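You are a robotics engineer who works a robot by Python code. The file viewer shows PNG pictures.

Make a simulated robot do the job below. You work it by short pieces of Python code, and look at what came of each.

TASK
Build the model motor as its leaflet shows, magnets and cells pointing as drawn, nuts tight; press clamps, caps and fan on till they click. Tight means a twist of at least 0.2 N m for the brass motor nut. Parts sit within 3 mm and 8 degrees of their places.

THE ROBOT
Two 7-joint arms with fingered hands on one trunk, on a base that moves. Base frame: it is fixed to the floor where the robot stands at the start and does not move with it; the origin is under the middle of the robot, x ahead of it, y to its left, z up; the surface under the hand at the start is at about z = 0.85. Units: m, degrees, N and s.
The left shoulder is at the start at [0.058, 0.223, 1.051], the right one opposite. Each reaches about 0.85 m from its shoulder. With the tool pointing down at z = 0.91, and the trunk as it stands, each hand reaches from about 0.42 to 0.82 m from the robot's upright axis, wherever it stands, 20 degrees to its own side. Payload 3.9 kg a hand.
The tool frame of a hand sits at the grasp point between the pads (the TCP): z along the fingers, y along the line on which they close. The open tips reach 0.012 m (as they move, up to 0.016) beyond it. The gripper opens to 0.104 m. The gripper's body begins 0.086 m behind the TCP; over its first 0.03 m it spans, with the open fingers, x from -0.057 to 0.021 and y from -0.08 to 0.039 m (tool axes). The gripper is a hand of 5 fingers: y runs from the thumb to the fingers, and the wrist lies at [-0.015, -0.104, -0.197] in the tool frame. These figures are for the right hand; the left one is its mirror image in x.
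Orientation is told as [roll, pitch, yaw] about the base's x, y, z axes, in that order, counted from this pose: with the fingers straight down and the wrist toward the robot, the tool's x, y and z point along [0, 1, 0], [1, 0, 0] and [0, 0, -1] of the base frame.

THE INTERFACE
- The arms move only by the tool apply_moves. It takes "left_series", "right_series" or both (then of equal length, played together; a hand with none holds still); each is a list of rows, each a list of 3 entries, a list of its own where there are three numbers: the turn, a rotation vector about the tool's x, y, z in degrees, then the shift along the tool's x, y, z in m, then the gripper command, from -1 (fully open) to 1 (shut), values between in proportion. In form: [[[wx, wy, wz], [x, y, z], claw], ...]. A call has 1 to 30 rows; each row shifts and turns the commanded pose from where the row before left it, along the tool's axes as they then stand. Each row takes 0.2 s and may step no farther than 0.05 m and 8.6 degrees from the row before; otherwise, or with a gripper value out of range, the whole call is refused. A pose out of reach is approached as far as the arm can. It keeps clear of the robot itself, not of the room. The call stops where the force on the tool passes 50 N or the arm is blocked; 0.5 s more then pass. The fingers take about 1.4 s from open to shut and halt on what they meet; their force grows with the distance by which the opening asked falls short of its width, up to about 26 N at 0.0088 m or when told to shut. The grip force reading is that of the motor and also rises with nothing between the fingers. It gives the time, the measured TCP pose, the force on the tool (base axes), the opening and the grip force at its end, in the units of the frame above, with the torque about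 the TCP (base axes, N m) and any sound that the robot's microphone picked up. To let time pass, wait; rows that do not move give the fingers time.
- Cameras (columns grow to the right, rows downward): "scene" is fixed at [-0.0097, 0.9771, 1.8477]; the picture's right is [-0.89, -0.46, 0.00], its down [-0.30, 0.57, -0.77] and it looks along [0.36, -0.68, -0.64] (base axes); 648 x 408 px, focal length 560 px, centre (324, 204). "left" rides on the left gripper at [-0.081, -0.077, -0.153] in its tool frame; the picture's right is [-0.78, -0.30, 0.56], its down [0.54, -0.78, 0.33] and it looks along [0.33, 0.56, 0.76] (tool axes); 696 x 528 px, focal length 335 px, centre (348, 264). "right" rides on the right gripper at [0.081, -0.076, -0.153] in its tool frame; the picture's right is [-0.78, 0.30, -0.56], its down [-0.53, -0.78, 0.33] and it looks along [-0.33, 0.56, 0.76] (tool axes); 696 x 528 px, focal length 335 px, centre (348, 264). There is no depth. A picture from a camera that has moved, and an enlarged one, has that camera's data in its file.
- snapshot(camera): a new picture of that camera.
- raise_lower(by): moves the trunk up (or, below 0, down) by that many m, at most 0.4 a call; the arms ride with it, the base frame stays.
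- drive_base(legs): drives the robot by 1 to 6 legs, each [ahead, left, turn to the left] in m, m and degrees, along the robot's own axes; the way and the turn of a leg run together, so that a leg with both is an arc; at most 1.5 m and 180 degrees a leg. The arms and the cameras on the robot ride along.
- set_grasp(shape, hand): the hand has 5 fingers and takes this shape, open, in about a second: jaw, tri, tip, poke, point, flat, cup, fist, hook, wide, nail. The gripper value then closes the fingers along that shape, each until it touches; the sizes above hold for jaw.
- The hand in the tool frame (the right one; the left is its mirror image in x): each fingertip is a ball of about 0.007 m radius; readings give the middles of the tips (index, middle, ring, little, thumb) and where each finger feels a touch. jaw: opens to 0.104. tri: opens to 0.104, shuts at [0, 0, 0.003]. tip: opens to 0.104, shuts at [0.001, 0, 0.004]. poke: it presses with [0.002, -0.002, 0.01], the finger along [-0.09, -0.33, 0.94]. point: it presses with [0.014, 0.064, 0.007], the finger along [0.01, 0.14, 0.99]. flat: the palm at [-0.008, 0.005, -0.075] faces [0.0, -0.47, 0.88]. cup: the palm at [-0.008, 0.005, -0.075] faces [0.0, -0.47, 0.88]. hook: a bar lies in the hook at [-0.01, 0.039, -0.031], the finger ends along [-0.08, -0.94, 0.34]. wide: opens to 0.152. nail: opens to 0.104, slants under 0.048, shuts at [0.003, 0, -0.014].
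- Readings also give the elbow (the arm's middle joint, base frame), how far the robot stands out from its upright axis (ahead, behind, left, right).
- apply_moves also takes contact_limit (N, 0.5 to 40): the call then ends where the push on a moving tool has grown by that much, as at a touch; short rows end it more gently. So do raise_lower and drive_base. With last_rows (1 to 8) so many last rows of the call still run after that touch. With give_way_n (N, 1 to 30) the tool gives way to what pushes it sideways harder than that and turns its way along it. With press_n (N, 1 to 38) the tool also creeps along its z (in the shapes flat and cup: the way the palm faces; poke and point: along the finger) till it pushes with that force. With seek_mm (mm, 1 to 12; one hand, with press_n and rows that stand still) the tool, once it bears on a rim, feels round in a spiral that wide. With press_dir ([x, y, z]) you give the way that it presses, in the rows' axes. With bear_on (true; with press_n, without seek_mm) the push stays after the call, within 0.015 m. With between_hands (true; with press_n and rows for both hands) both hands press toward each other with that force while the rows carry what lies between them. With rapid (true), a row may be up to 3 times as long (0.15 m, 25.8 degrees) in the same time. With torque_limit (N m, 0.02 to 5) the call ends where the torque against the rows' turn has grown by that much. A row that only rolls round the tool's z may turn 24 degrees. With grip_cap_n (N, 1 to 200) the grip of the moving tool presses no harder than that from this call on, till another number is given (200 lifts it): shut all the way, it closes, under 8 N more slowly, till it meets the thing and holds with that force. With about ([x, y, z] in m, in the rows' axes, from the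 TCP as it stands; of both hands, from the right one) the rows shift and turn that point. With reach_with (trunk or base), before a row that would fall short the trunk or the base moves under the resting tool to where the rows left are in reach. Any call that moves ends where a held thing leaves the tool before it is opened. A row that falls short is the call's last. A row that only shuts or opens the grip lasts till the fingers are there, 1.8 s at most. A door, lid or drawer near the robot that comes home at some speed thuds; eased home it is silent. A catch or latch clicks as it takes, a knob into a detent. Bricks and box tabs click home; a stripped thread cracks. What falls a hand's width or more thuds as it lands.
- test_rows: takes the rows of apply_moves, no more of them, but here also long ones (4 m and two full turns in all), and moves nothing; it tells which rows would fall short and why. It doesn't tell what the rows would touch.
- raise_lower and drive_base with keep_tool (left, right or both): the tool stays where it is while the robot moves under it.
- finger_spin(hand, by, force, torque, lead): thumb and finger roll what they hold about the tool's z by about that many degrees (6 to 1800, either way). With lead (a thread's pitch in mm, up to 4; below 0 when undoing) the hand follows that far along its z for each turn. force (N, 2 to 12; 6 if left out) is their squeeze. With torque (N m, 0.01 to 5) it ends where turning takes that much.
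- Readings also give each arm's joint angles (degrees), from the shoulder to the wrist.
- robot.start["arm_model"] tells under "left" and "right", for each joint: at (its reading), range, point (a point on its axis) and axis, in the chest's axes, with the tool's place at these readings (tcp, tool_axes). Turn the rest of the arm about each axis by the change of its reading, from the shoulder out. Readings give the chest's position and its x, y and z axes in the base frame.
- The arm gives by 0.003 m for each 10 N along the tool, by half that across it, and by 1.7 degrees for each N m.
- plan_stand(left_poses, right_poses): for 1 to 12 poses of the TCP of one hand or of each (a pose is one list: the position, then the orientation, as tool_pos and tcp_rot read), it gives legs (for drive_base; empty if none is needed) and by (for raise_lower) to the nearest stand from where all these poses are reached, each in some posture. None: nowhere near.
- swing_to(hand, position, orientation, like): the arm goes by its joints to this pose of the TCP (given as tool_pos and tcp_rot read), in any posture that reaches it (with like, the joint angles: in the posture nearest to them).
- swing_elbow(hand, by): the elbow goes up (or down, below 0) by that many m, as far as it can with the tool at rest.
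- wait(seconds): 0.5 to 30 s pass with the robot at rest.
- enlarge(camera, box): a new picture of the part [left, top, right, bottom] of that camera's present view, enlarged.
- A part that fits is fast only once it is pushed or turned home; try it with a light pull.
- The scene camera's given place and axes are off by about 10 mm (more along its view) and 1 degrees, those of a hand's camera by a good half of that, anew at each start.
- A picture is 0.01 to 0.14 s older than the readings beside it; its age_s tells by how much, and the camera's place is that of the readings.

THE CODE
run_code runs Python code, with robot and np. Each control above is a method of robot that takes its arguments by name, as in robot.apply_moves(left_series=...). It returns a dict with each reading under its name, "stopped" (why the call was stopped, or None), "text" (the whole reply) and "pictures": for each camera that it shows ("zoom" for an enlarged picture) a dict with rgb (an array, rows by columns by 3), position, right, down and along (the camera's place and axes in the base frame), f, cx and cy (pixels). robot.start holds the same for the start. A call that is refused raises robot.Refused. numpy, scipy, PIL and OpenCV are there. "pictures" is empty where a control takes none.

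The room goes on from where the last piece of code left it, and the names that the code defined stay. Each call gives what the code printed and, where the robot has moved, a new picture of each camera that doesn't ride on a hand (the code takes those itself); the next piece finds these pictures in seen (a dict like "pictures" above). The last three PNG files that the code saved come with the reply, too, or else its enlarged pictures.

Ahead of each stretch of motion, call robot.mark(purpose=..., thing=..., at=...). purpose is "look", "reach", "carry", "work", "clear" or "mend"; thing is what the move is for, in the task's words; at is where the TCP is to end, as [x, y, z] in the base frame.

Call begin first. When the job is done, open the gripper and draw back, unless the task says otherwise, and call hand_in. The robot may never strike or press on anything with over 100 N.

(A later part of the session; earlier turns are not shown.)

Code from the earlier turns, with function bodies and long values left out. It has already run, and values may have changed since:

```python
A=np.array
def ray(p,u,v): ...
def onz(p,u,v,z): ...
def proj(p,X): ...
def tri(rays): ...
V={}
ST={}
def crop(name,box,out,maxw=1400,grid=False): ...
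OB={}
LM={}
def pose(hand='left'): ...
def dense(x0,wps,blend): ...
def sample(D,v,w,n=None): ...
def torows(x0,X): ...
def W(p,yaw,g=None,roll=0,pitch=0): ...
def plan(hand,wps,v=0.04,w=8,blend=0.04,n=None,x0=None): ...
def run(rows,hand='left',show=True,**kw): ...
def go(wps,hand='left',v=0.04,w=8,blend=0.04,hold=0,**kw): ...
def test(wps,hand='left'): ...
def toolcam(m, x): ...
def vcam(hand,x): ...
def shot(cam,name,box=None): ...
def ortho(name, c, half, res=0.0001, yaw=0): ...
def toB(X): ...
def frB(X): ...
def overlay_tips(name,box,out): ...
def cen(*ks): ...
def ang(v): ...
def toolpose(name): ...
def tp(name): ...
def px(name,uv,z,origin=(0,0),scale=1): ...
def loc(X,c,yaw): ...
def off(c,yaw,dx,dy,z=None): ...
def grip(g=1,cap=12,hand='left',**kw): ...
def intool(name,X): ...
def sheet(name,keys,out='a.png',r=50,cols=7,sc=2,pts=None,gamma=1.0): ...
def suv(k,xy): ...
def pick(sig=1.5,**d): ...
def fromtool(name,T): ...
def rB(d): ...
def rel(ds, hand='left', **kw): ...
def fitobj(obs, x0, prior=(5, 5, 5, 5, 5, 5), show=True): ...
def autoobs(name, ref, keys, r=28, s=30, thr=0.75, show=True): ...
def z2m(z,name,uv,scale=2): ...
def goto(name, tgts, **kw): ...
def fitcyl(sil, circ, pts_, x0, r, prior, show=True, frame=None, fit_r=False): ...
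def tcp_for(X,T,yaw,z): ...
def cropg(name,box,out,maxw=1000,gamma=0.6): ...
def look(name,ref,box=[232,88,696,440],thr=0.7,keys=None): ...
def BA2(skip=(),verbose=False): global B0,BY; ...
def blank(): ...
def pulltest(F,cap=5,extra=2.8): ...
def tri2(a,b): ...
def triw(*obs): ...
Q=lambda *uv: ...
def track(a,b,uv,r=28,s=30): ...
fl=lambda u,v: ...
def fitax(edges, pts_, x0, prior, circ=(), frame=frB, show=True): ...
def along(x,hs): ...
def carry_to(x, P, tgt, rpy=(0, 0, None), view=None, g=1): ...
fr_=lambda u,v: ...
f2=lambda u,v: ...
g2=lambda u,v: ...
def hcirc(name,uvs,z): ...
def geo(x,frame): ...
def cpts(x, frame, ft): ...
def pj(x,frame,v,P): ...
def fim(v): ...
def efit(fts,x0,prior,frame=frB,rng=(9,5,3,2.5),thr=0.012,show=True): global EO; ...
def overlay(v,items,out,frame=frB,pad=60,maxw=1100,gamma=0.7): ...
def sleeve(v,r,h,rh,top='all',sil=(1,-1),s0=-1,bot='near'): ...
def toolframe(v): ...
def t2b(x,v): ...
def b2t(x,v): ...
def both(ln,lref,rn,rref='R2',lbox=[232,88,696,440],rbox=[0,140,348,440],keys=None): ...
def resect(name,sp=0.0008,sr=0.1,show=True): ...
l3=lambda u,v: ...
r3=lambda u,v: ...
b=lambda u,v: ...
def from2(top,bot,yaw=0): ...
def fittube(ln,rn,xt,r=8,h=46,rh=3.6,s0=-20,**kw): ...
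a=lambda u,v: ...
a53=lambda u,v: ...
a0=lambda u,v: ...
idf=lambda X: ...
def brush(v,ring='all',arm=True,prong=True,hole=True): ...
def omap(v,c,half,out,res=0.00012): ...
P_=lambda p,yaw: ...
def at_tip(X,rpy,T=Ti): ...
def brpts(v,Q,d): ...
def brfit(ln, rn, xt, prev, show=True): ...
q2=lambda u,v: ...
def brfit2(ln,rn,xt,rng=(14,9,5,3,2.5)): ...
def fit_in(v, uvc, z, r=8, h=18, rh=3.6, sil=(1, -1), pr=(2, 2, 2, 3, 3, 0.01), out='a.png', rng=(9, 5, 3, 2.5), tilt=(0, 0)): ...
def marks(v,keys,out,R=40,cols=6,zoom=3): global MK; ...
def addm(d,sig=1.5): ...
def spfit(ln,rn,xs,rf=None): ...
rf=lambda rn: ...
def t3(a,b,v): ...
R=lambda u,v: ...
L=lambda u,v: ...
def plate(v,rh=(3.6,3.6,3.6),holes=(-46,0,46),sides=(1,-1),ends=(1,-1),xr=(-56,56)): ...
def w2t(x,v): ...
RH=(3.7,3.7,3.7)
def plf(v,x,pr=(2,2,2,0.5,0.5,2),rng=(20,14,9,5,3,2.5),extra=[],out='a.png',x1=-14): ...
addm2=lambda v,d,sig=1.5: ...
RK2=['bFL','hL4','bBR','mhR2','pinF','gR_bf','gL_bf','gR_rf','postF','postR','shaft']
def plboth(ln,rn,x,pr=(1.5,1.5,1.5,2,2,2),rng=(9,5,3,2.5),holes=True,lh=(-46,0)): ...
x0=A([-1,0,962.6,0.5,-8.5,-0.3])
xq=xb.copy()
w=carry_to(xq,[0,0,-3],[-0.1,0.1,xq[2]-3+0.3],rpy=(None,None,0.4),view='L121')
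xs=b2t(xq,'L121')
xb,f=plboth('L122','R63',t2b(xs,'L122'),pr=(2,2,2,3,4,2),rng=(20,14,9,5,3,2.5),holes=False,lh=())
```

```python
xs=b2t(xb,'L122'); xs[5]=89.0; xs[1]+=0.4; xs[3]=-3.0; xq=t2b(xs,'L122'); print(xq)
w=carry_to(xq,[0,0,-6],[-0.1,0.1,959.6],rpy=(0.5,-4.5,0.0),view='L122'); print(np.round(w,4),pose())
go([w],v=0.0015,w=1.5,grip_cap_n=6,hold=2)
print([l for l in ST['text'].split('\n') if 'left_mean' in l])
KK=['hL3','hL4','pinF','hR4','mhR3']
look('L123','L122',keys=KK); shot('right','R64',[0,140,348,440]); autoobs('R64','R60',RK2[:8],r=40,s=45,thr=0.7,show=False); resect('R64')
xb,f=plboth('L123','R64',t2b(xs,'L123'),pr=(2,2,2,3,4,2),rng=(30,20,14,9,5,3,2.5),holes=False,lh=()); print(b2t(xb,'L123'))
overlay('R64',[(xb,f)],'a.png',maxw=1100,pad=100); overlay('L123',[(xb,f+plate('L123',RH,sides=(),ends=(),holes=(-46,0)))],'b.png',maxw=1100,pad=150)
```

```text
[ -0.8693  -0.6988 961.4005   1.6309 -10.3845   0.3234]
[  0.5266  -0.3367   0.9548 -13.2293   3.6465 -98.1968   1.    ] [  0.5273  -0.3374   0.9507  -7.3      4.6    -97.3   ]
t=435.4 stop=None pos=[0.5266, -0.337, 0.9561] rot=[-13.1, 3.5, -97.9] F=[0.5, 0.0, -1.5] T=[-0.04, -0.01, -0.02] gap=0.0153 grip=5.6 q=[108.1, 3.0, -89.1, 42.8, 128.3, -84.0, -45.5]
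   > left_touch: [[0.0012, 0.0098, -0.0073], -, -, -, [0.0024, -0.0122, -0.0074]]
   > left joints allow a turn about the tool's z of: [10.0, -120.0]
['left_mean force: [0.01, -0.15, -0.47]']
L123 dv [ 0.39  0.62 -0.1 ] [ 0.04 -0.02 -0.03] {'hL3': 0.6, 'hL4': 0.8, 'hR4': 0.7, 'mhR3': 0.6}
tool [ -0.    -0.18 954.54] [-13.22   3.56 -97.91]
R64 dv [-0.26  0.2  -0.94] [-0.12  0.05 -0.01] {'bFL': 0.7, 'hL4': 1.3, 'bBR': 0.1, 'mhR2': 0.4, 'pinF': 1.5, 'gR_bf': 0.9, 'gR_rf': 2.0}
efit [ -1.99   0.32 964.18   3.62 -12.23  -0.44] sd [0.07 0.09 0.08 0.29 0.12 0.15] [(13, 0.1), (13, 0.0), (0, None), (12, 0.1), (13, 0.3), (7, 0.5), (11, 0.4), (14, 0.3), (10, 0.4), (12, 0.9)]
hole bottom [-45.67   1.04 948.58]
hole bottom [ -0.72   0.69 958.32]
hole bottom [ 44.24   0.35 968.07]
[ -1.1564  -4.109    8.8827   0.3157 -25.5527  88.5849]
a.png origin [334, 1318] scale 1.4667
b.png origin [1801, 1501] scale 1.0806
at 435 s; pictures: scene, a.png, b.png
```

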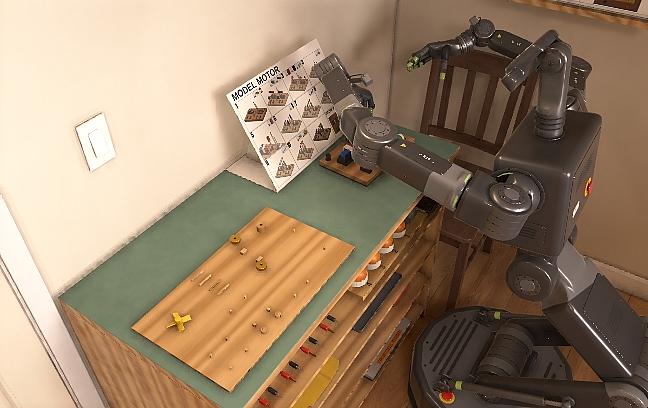

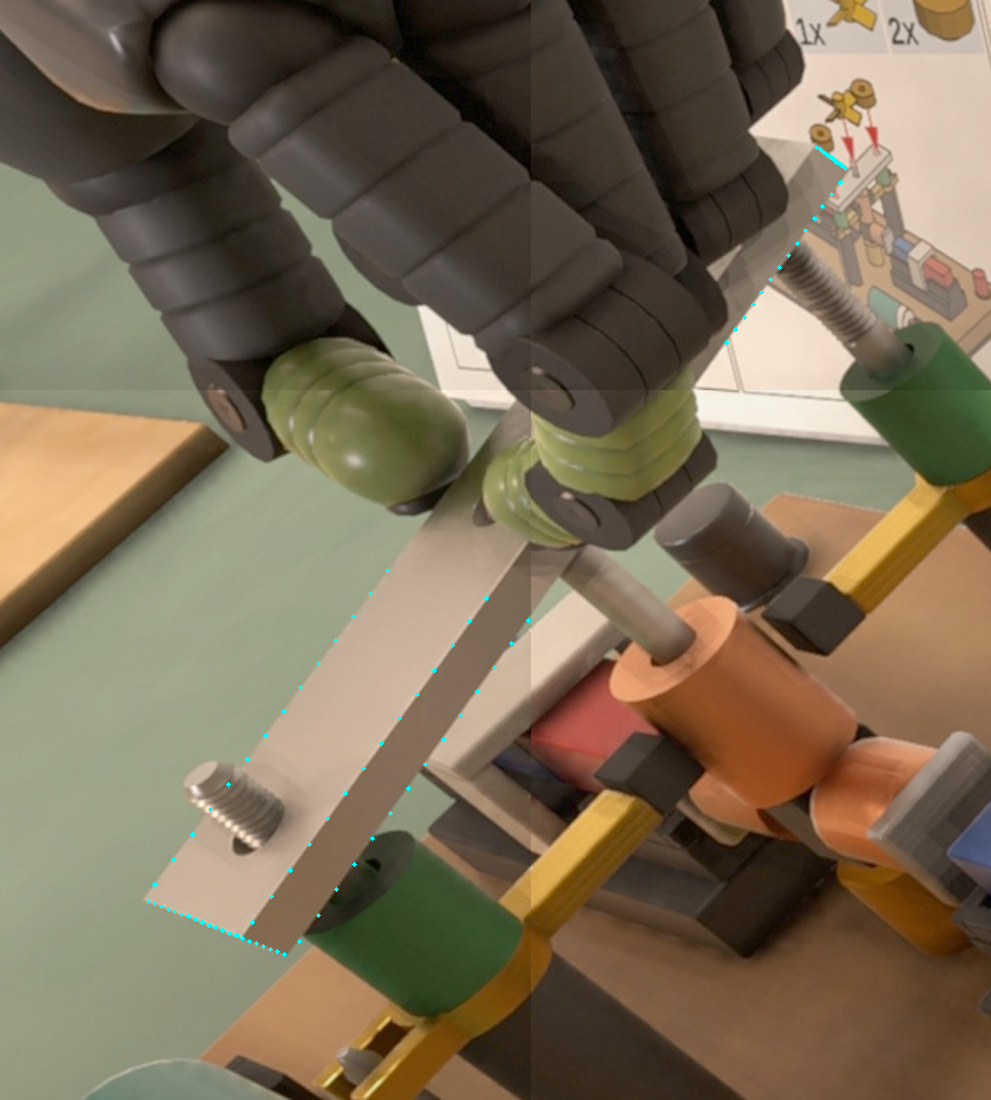

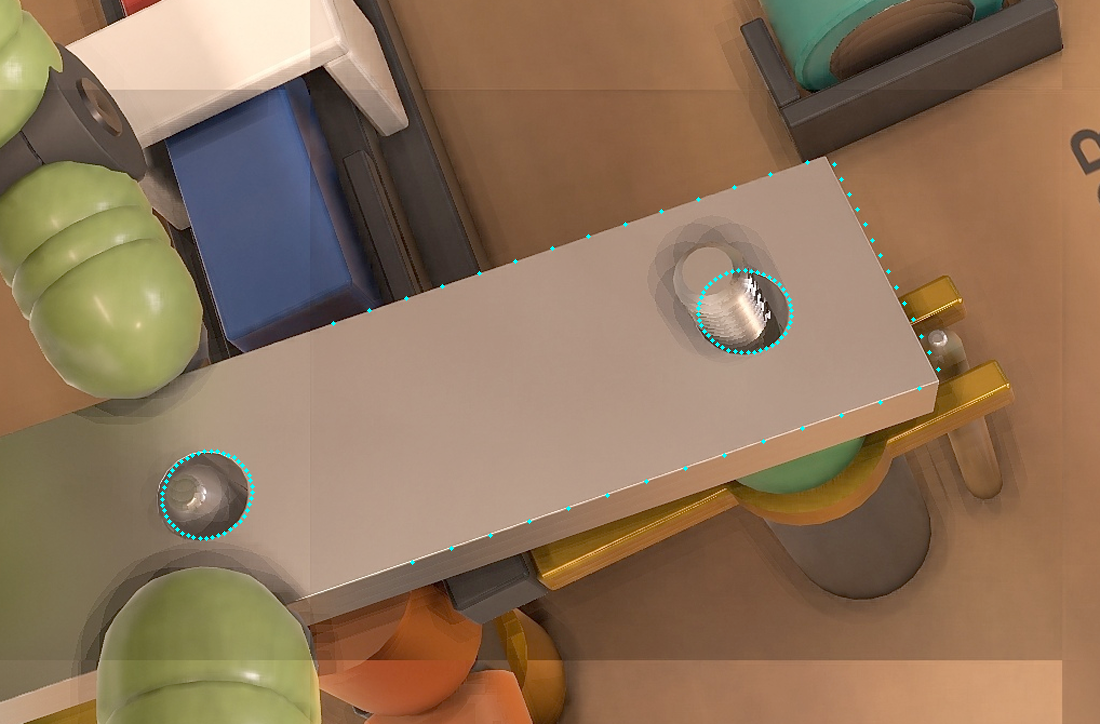

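```python
rel([(1.3,-0.3,-2.3),(1.9,-0.3,-6.3),(2.0,-0.3,-8.0)],v=0.0015,blend=0.0005,contact_limit=4,grip_cap_n=6)
look('L124','L123',keys=KK); shot('right','R65',[0,140,348,440]); autoobs('R65','R60',RK2[:8],r=40,s=45,thr=0.7,show=False); resect('R65')
crop('R65',[250,1250,1150,2150],'a.png',1100); crop('L124',[1700,1350,2950,2300],'b.png',1100)
```

```text
t=437.1 stop=stopped in row 6 (left hand): the force on the tool changed by as much as was asked; the commanded pose now lies on the row's line, as far along as the tool got pos=[0.5281, -0.3377, 0.9528] rot=[-13.0, 3.5, -97.9] F=[-2.4, -0.7, -0.6] T=[-0.03, -0.01, -0.02] gap=0.0153 grip=6.2 q=[107.7, 2.6, -88.9, 41.9, 128.0, -84.3, -46.1]
   > left_touch: [[0.0009, 0.0099, -0.0069], -, -, -, [0.0017, -0.0121, -0.0069]]
   > left joints allow a turn about the tool's z of: [10.0, -130.0]
   > stopped in row 6 (left hand): the force on the tool changed by as much as was asked; the commanded pose now lies on the row's line, as far along as the tool got
L124 dv [-0.16  0.53 -0.45] [ 0.04  0.   -0.11] {'hL3': 0.6, 'hL4': 1.3, 'hR4': 1.3, 'mhR3': 1.7}
tool [  1.65   0.18 951.83] [-13.17   3.56 -97.93]
R65 dv [-0.33  0.04 -1.08] [-0.11  0.06 -0.01] {'bFL': 0.7, 'hL4': 1.1, 'bBR': 0.2, 'mhR2': 0.5, 'pinF': 1.6, 'gR_bf': 0.5, 'gR_rf': 1.7}
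a.png origin [250, 1250] scale 1.2222
b.png origin [1700, 1350] scale 0.88
at 437 s; pictures: scene, a.png, b.png
```

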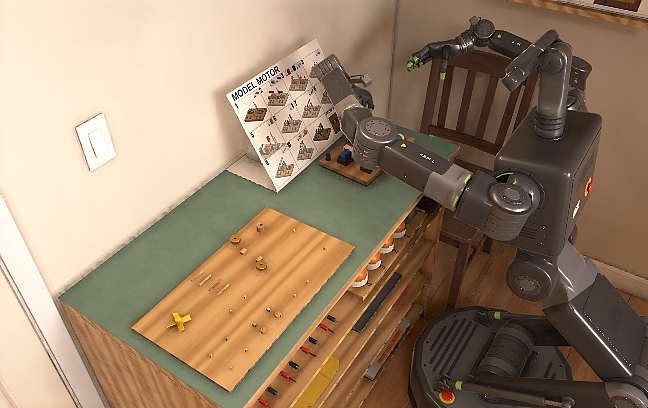

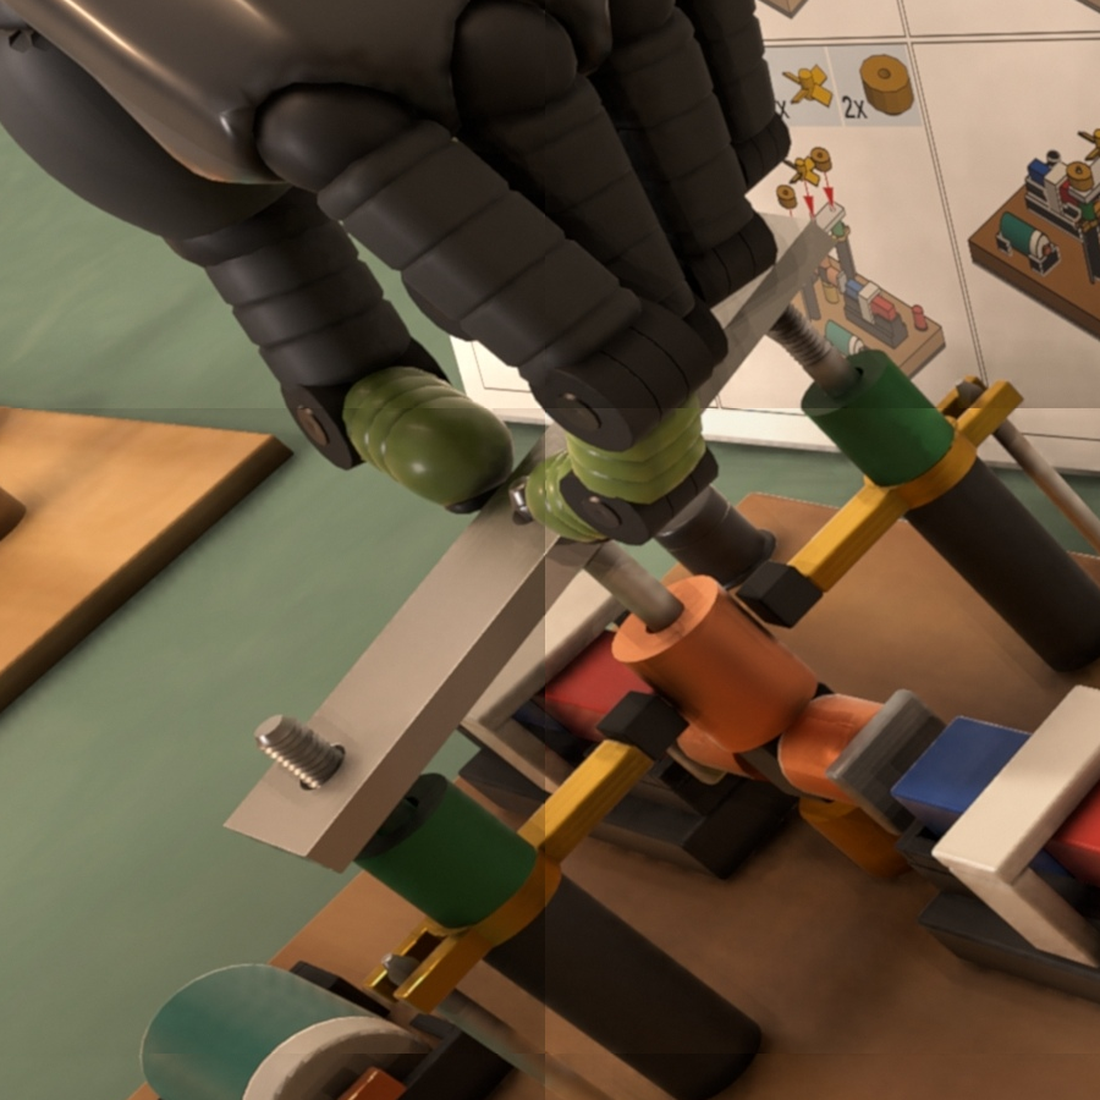

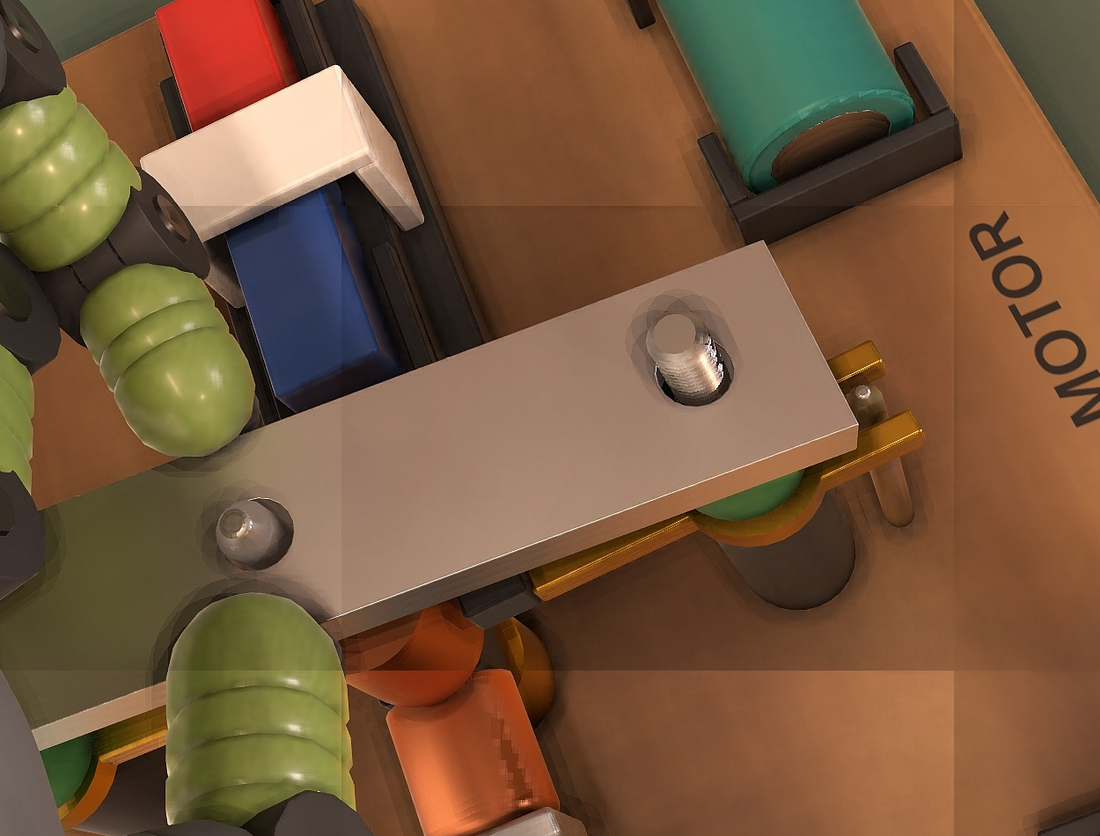

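```python
x0=A([-0.6,0.3,961.6,3,-8.8,-0.4])
xb,f=plboth('L124','R65',x0,pr=(2,2,2,3,4,2),rng=(30,20,14,9,5,3,2.5),holes=False,lh=()); print(b2t(xb,'L124'))
overlay('R65',[(xb,f)],'a.png',maxw=1100,pad=100); overlay('L124',[(xb,f+plate('L124',RH,sides=(),ends=(),holes=(-46,0)))],'b.png',maxw=1100,pad=150)
```

```text
efit [ -0.46   0.57 961.54   3.52  -9.12   0.01] sd [0.05 0.09 0.09 0.3  0.13 0.13] [(13, 0.1), (14, 0.1), (14, 0.1), (11, 0.1), (11, 0.4), (9, 1.0), (0, None), (11, 0.6), (7, 0.4), (6, 0.2)]
hole bottom [-44.92   0.93 948.34]
hole bottom [  0.49   0.94 955.63]
hole bottom [ 45.91   0.95 962.92]
[ -1.0553  -4.2387   8.9396   0.1704 -22.3713  88.8932]
a.png origin [336, 1330] scale 1.5027
b.png origin [1802, 1480] scale 1.0806
at 437 s; pictures: a.png, b.png
```

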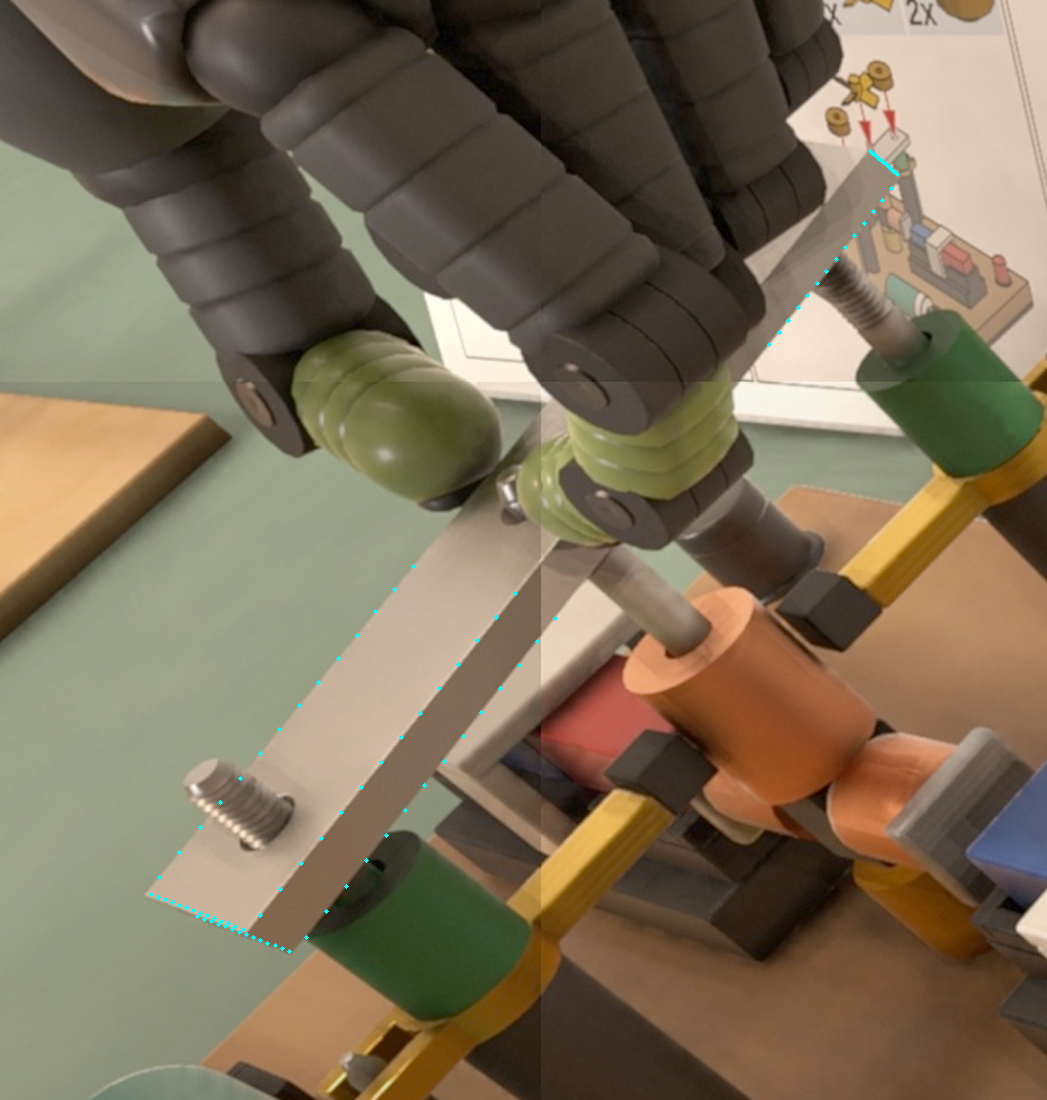

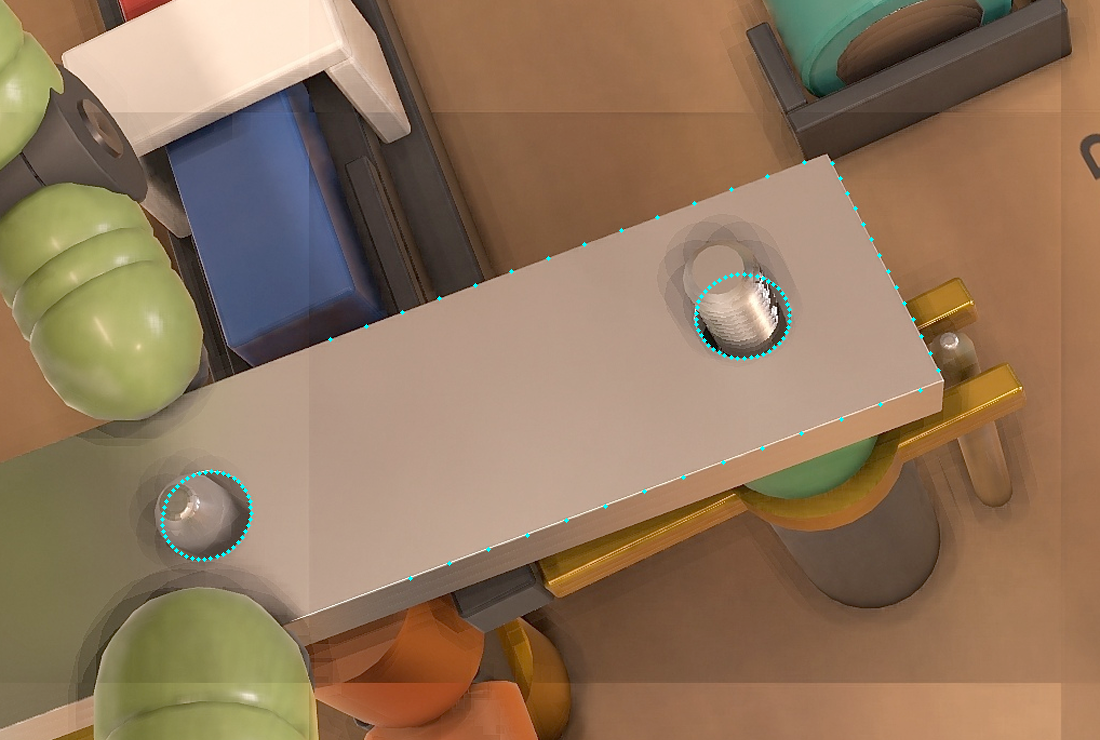

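```python
rel([(0.0,-0.5,-2.0),(0.2,-0.5,-7.5)],v=0.0015,blend=0.0005,contact_limit=4,grip_cap_n=6)
look('L125','L124',keys=KK); shot('right','R66',[0,140,348,440]); autoobs('R66','R60',RK2[:8],r=40,s=45,thr=0.7,show=False); resect('R66')
crop('R66',[250,1250,1150,2150],'a.png',1100); crop('L125',[1700,1350,2950,2300],'b.png',1100)
```

```text
t=438.6 stop=None pos=[0.5287, -0.3369, 0.9455] rot=[-13.0, 3.5, -97.9] F=[-2.2, -0.1, -1.4] T=[-0.03, 0.03, 0.06] gap=0.0152 grip=5.8 q=[107.0, 2.7, -88.9, 42.4, 127.5, -83.7, -46.2]
   > left_touch: [[0.0008, 0.0103, -0.0067], -, -, -, [0.0019, -0.0122, -0.007]]
   > left joints allow a turn about the tool's z of: [10.0, -130.0]
L125 dv [0.   0.42 0.86] [-0.01  0.   -0.03] {'hL3': 0.8, 'hL4': 0.7, 'hR4': 0.5, 'mhR3': 1.5}
tool [  1.93  -0.31 944.46] [-13.16   3.45 -97.95]
R66 dv [-0.32  0.08 -0.96] [-0.11  0.06 -0.01] {'bFL': 0.7, 'hL4': 1.2, 'bBR': 0.3, 'mhR2': 0.3, 'pinF': 1.5, 'gR_bf': 0.4, 'gR_rf': 1.7}
a.png origin [250, 1250] scale 1.2222
b.png origin [1700, 1350] scale 0.88
at 439 s; pictures: scene, a.png, b.png
```

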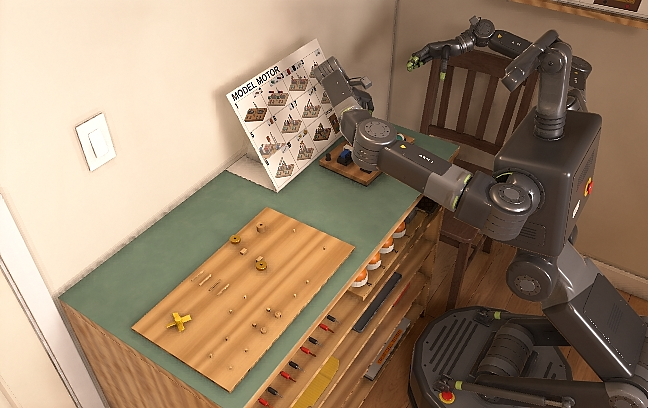

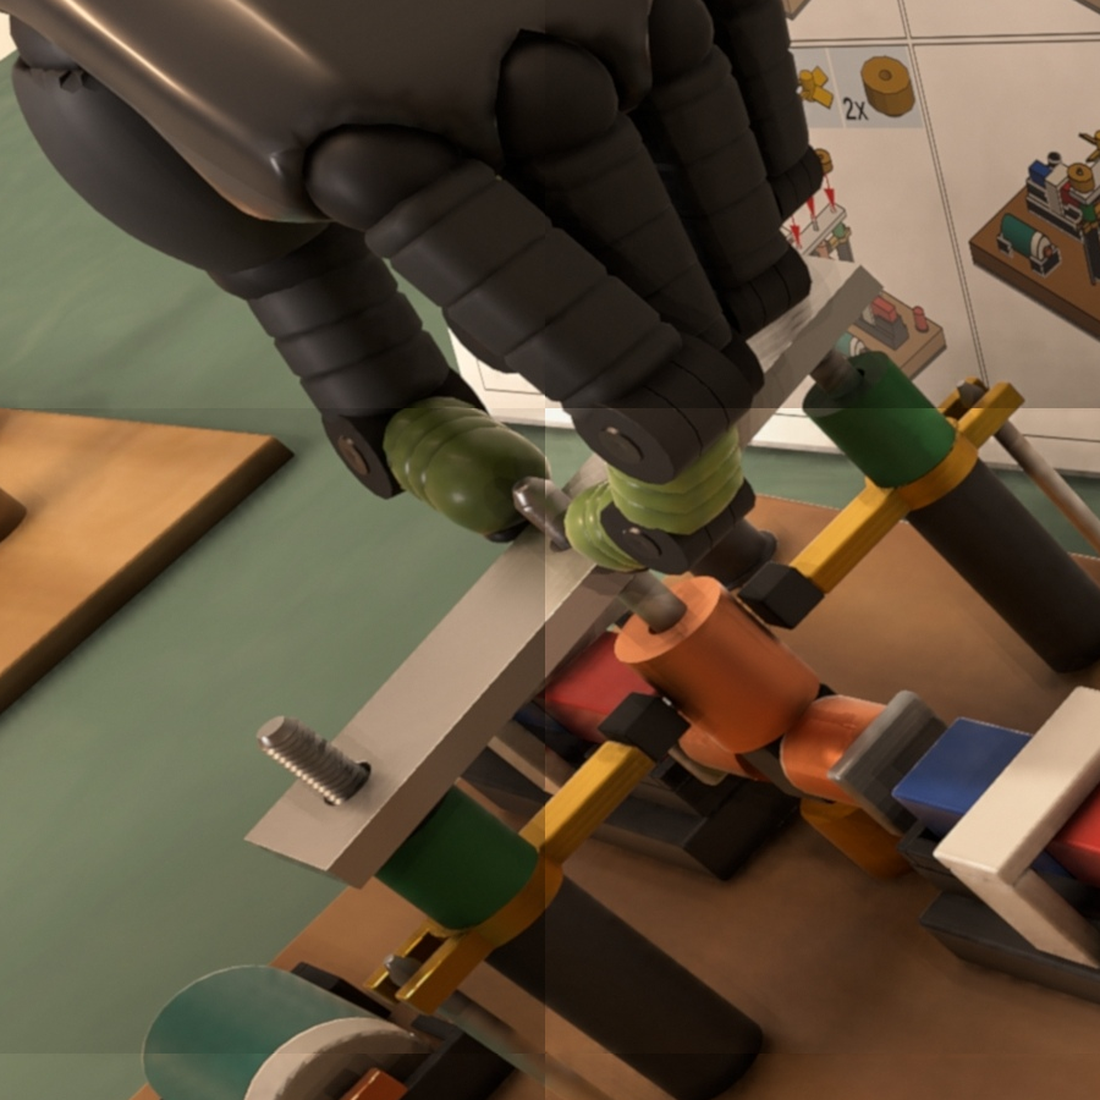

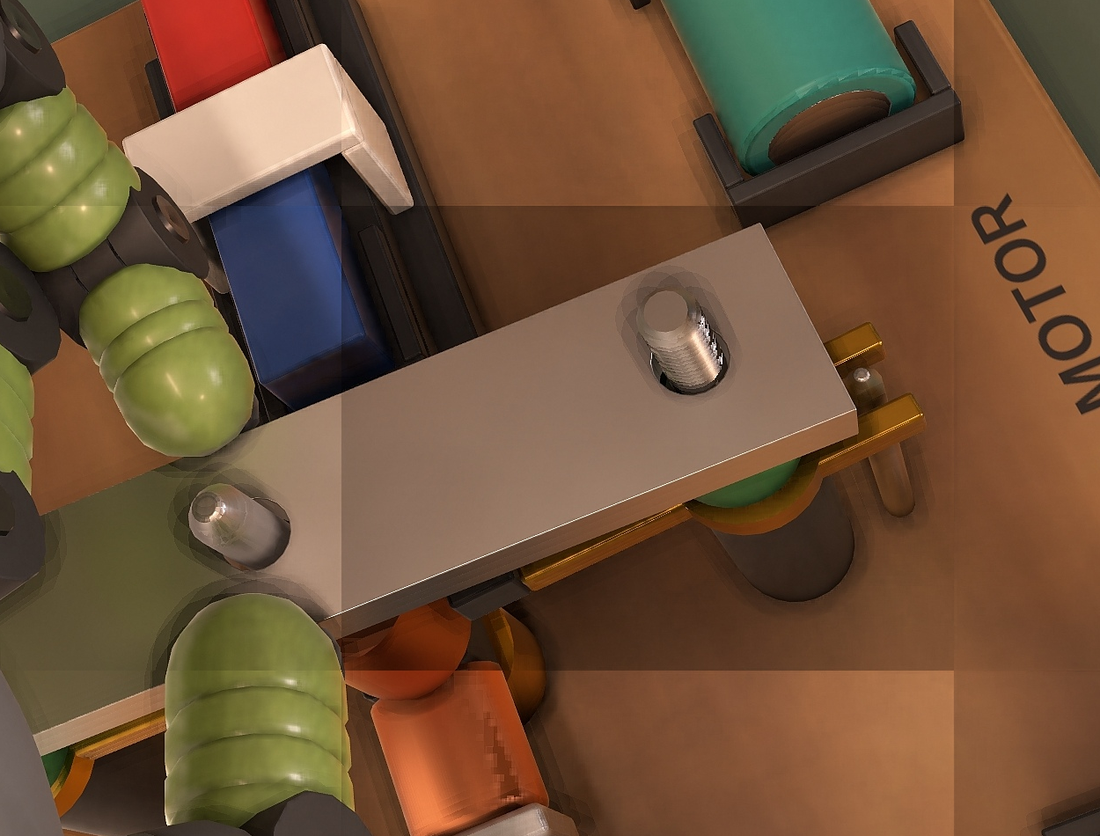

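```python
robot.mark(purpose='carry',thing='bridge plate',at=[0.528,-0.337,0.937])
rel([(-0.6,0,-3.0,1.0,0,0),(-0.6,0,-10.0,3.0,0,0)],v=0.0015,blend=0.0005,contact_limit=4,grip_cap_n=6)
look('L126','L125',keys=KK); shot('right','R67',[0,140,348,440]); autoobs('R67','R60',RK2[:8],r=40,s=45,thr=0.7,show=False); resect('R67')
xb,f=plboth('L126','R67',A([0.3,0.2,946.8,1,0,0]),pr=(2,2,2,3,4,2),rng=(20,14,9,5,3,2.5),holes=False,lh=()); print(b2t(xb,'L126'))
overlay('R67',[(xb,f)],'a.png',maxw=1100,pad=150); overlay('L126',[(xb,f+plate('L126',RH,sides=(),ends=(),holes=(-46,0)))],'b.png',maxw=1100,pad=200)
```

```text
t=441.2 stop=stopped in row 9 (left hand): the force on the tool changed by as much as was asked; the commanded pose now lies on the row's line, as far along as the tool got pos=[0.5267, -0.3356, 0.9385] rot=[-10.6, 3.4, -97.8] F=[-0.4, -2.4, 0.5] T=[0.0, 0.04, -0.03] gap=0.0156 grip=6.1 q=[106.6, 5.2, -88.9, 47.9, 125.7, -80.1, -45.3]
   > left_touch: [[0.0009, 0.0101, -0.0083], -, -, -, [0.0017, -0.0121, -0.0076]]
   > left joints allow a turn about the tool's z of: [20.0, -130.0]
   > stopped in row 9 (left hand): the force on the tool changed by as much as was asked; the commanded pose now lies on the row's line, as far along as the tool got
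L126 dv [-0.51  0.15 -0.35] [ 0.02  0.02 -0.03] {'hL3': 0.2, 'hL4': 0.4, 'hR4': 1.1, 'mhR3': 0.2}
tool [  1.03   0.01 937.78] [-10.55   3.38 -98.03]
R67 dv [-0.3   0.15 -0.99] [-0.11  0.06 -0.01] {'bFL': 0.7, 'hL4': 1.4, 'bBR': 0.1, 'mhR2': 0.5, 'pinF': 1.5, 'gR_bf': 0.4, 'gR_rf': 1.5}
efit [ -0.66   0.41 947.92   2.32   0.08  -0.22] sd [0.04 0.09 0.09 0.32 0.13 0.13] [(13, 0.1), (13, 0.1), (14, 0.2), (11, 0.4), (12, 0.4), (10, 0.2), (6, 1.6), (9, 1.0), (9, 0.3), (12, 0.3)]
hole bottom [-46.66   0.82 941.99]
hole bottom [ -0.66   0.65 941.93]
hole bottom [ 45.34   0.48 941.87]
[ -1.0424  -3.4949   9.6233  -0.7364 -10.5685  88.2296]
a.png origin [304, 1361] scale 1.2911
b.png origin [1744, 1374] scale 0.9937
at 441 s; pictures: scene, a.png, b.png
```

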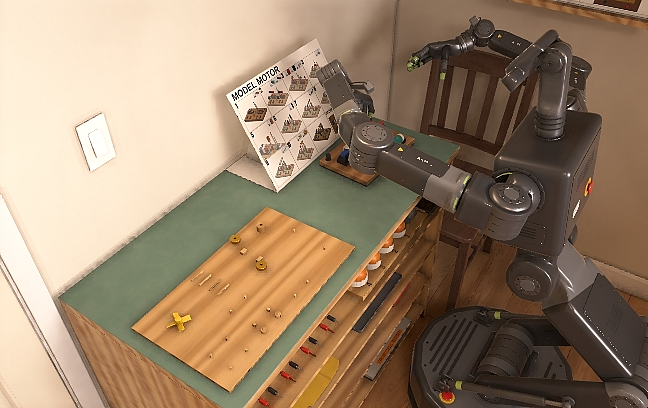

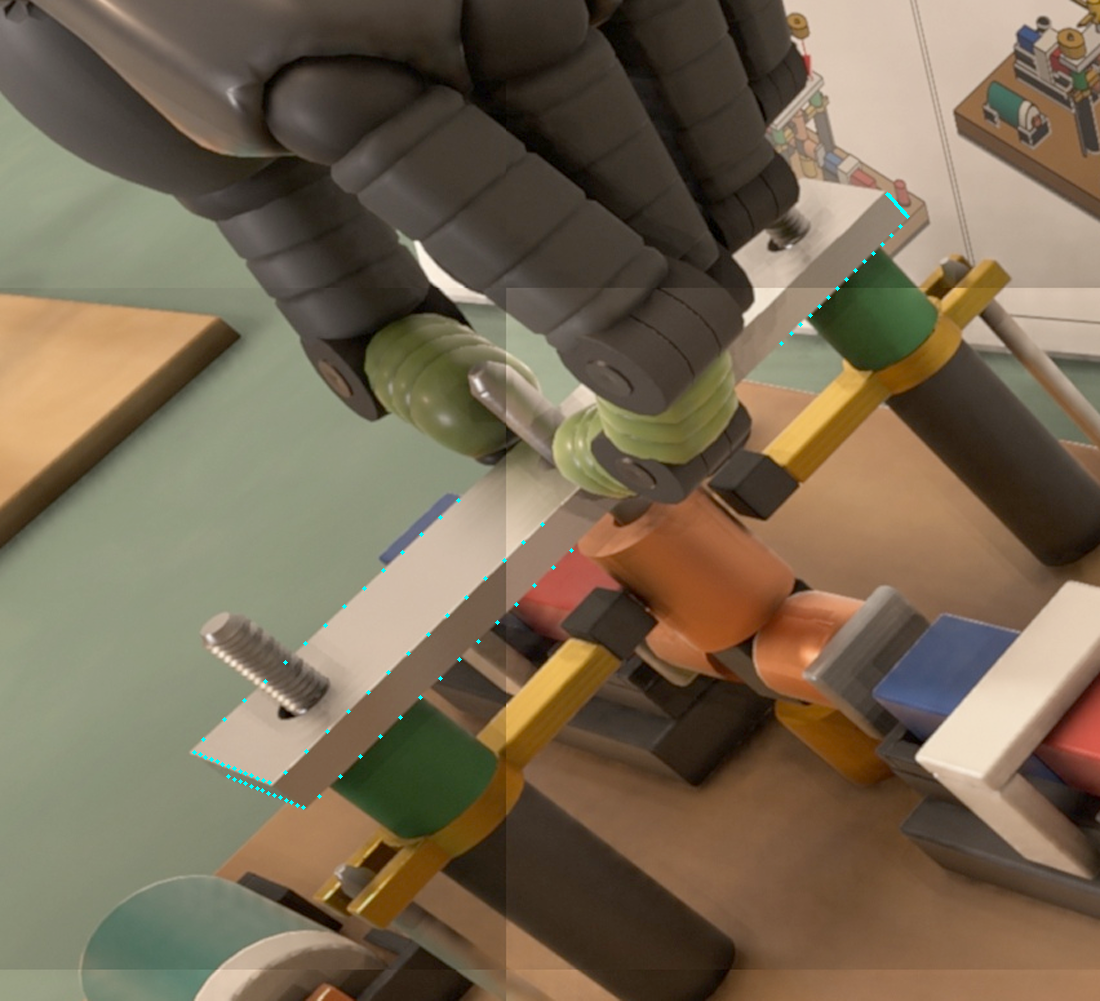

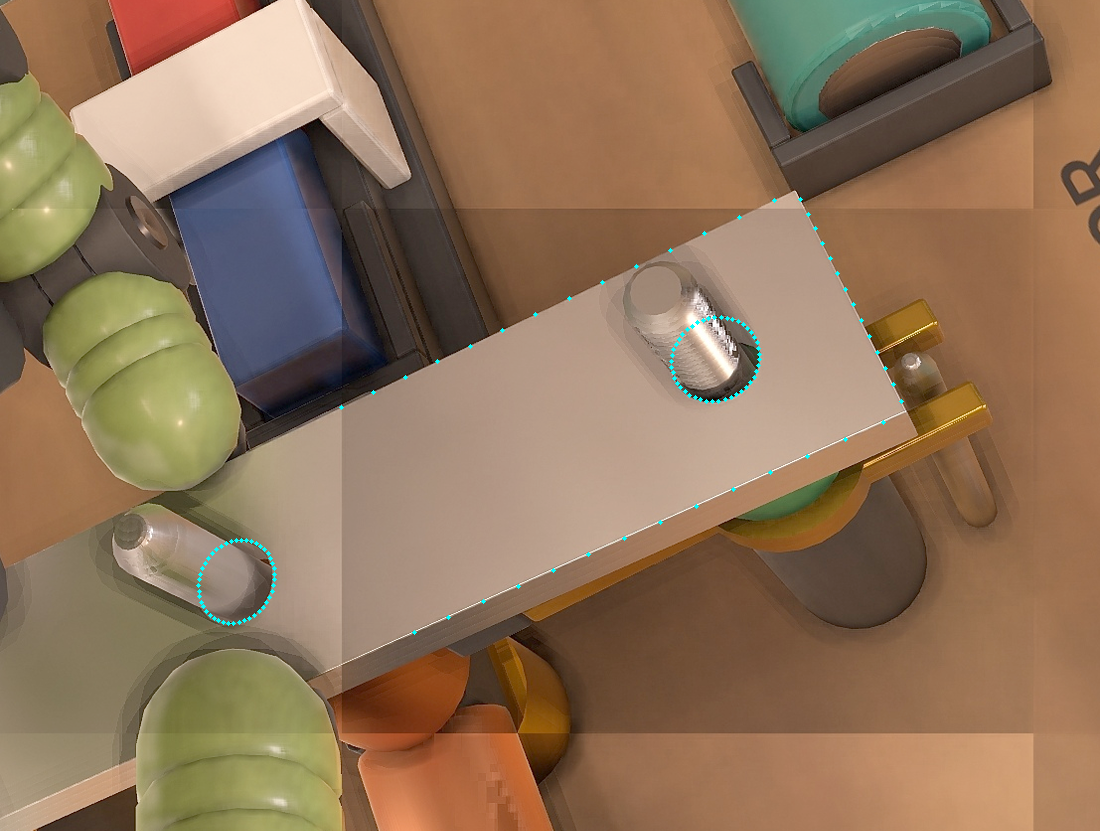

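```python
crop('L107',[2350,1440,2780,1960],'a.png',1100); crop('L107',[1970,950,2270,1250],'b.png',900); crop('R60',[100,1530,300,1730],'c.png',900)
```

```text
a.png origin [2350, 1440] scale 2.1154
b.png origin [1970, 950] scale 3.0
c.png origin [100, 1530] scale 4.5
at 441 s; pictures: a.png, b.png, c.png
```

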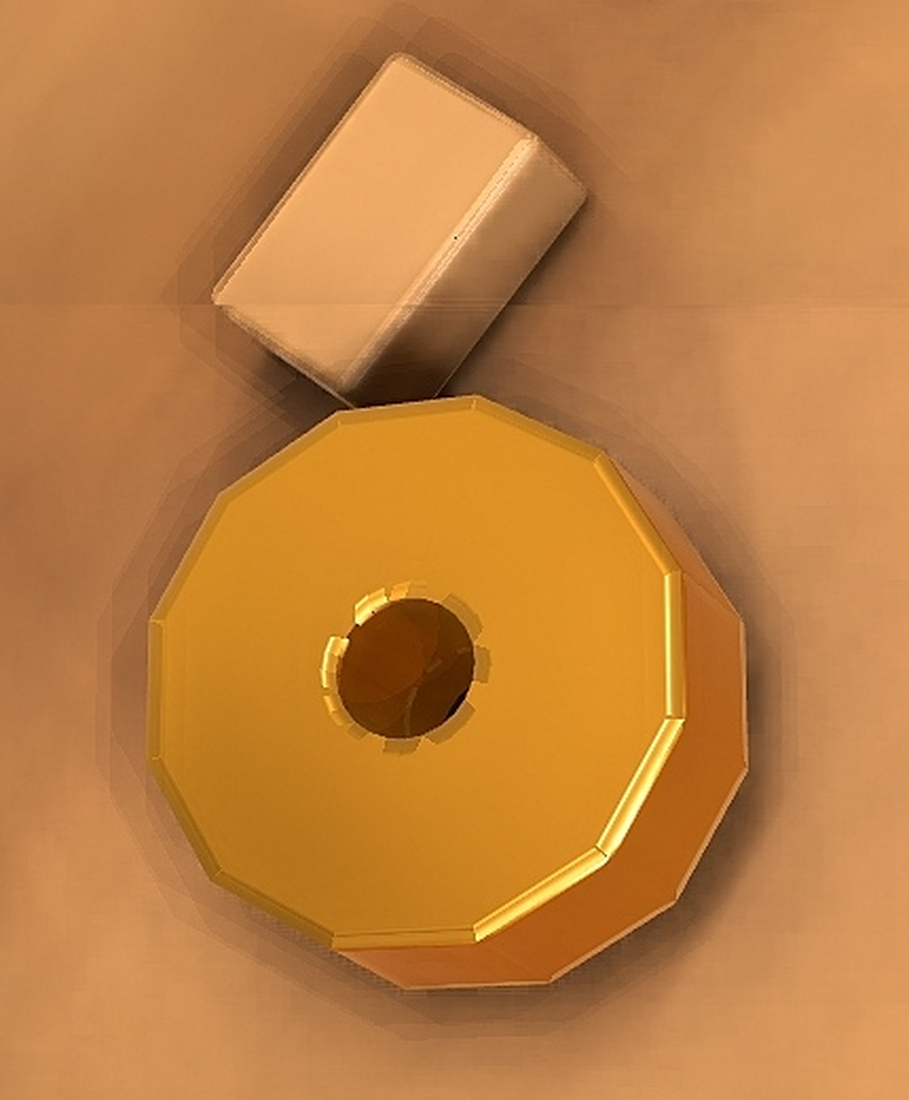

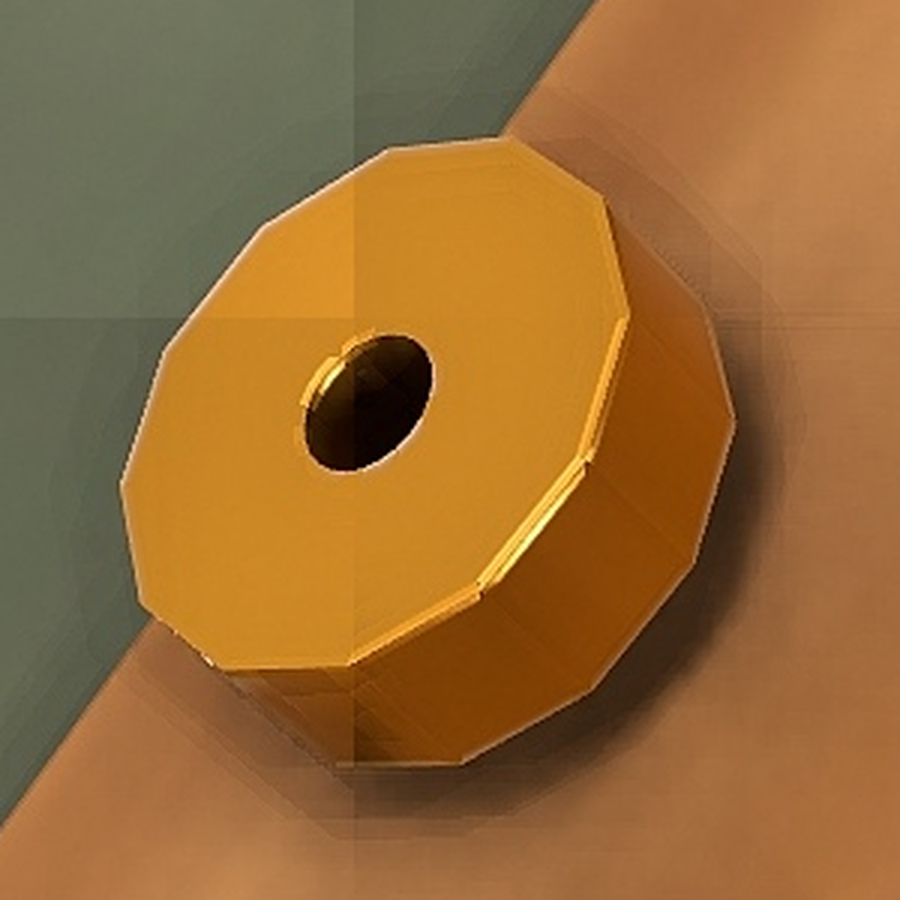

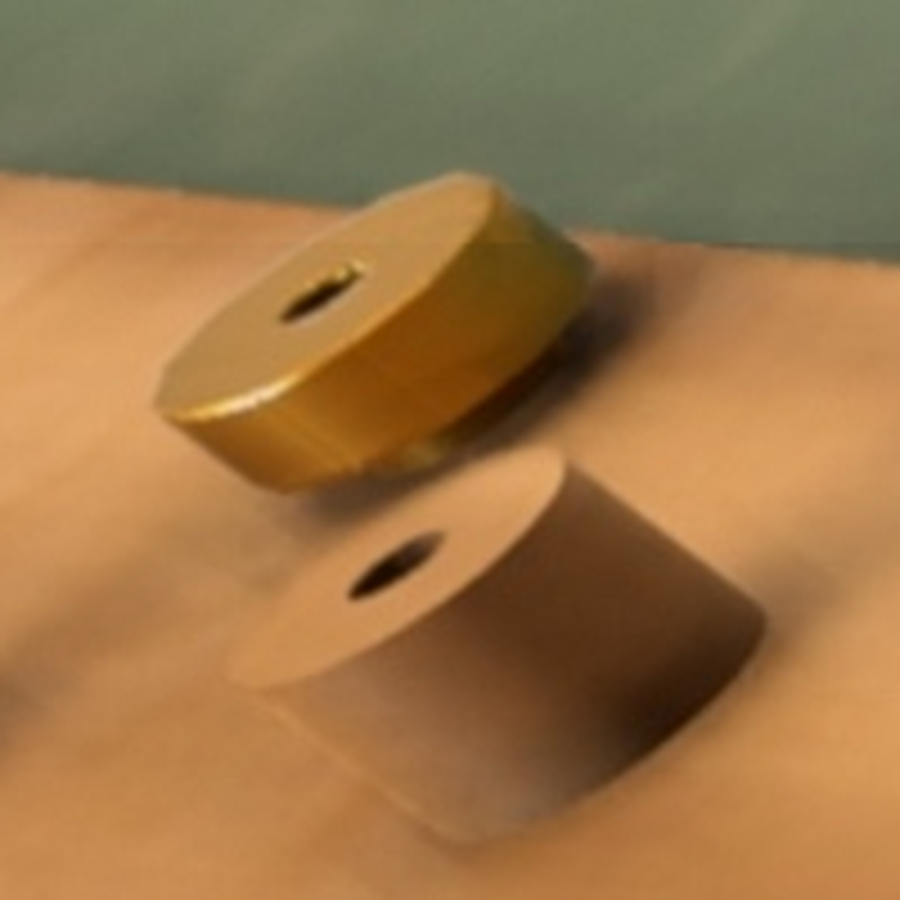

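```python
ua=lambda u,v:(2350+u/2.1154,1440+v/2.1154); ub=lambda u,v:(1970+u/3,950+v/3); uc=lambda u,v:(100+u/4.5,1530+v/4.5)
X,e=tri([ray(V['L107'],*ub(369,402)),ray(V['R60'],*uc(321,294))]); print('nut1 hole',X,e)
print([k for k in OB if k[1] in('nut1','nut2')], {k:LM[k] for k in LM if 'nut' in k})
for z in (0.872,0.873,0.874):
    print(z,hcirc('L107',[ua(*p) for p in [(150,620),(220,492),(337,412),(477,396),(605,455),(680,572),(686,720),(608,858),(478,945),(333,948),(213,878),(148,757)]],z)[:2],
      hcirc('L107',[ub(*p) for p in [(120,487),(165,352),(265,225),(388,149),(508,138),(603,196),(628,318),(590,465),(483,596),(350,666),(218,668),(138,603)]],z)[:2])
for z in (0.860,0.862,0.863,0.864):
    print(z,hcirc('L107',[ua(*p) for p in [(744,620),(748,767),(677,900),(550,983),(405,988)]],z)[:2],hcirc('L107',[ub(*p) for p in [(707,303),(736,420),(696,564),(592,692),(462,765),(337,767)]],z)[:2])
print('hole',hcirc('L107',[ua(*p) for p in [(337,675),(360,622),(410,598),(460,615),(475,665),(450,720),(400,738),(355,718)]],0.873)[:2])
print('block',[np.round(onz(V['L107'],*ua(*p),0.8675),4) for p in [(400,52),(535,135),(345,395),(212,298)]])
u=proj(V['L77'],A([0.5419,0.2194,0.8725]))[0]; cropg('L77',[u[0]-220,u[1]-220,u[0]+220,u[1]+220],'a.png',800,0.8)
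u=proj(V['L77'],A([0.6479,0.1731,0.8725]))[0]; cropg('L77',[u[0]-180,u[1]-180,u[0]+180,u[1]+180],'b.png',800,0.8)
cropg('L102',[2080,700,2440,1000],'c.png',900,0.8)
```

```text
nut1 hole [0.6476 0.1729 0.8721] [0.00018379979370979364, 0.00018379979370971227]
[('L0', 'nut1'), ('L0', 'nut2'), ('L1', 'nut1'), ('L1', 'nut2'), ('R0', 'nut1'), ('R0', 'nut2'), ('S0', 'nut1'), ('S0', 'nut2'), ('L2', 'nut1'), ('L16', 'nut1'), ('L33', 'nut2'), ('L53', 'nut2'), ('L72', 'nut1'), ('L72', 'nut2'), ('L73', 'nut1'), ('L74', 'nut1'), ('L75', 'nut1'), ('L76', 'nut1'), ('L76', 'nut2'), ('L77', 'nut1'), ('L77', 'nut2'), ('L78', 'nut2'), ('L79', 'nut1'), ('L80', 'nut1')] {'nut1': array([0.6479, 0.1731, 0.8725]), 'nut2': array([0.5419, 0.2194, 0.8726])}
0.872 (array([0.5419, 0.2193, 0.872 ]), np.float64(0.013455718230966498)) (array([0.6478, 0.173 , 0.872 ]), np.float64(0.013538203249041984))
0.873 (array([0.5414, 0.2194, 0.873 ]), np.float64(0.01338122406470755)) (array([0.6468, 0.1733, 0.873 ]), np.float64(0.013463252425430557))
0.874 (array([0.5409, 0.2194, 0.874 ]), np.float64(0.013306729898445136)) (array([0.6457, 0.1736, 0.874 ]), np.float64(0.013388301601799555))
0.86 (array([0.5435, 0.2192, 0.86  ]), np.float64(0.013697982343481315)) (array([0.6511, 0.1721, 0.86  ]), np.float64(0.013676080071247727))
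0.862 (array([0.5425, 0.2193, 0.862 ]), np.float64(0.013555760073199747)) (array([0.649 , 0.1726, 0.862 ]), np.float64(0.013534085206085126))
0.863 (array([0.542 , 0.2193, 0.863 ]), np.float64(0.013484648938072169)) (array([0.6479, 0.1729, 0.863 ]), np.float64(0.013463087773490834))
0.864 (array([0.5415, 0.2194, 0.864 ]), np.float64(0.013413537802917716)) (array([0.6469, 0.1732, 0.864 ]), np.float64(0.013392090340884247))
hole (array([0.5414, 0.2193, 0.873 ]), np.float64(0.0033574946573373646))
block [array([0.5623, 0.1927, 0.8675]), array([0.5534, 0.1935, 0.8675]), array([0.5547, 0.2091, 0.8675]), array([0.5641, 0.208 , 0.8675])]
a.png origin [2630, 1846] scale 1.8182
b.png origin [1765, 1288] scale 2.2222
c.png origin [2080, 700] scale 2.5
at 441 s; pictures: a.png, b.png, c.png
```

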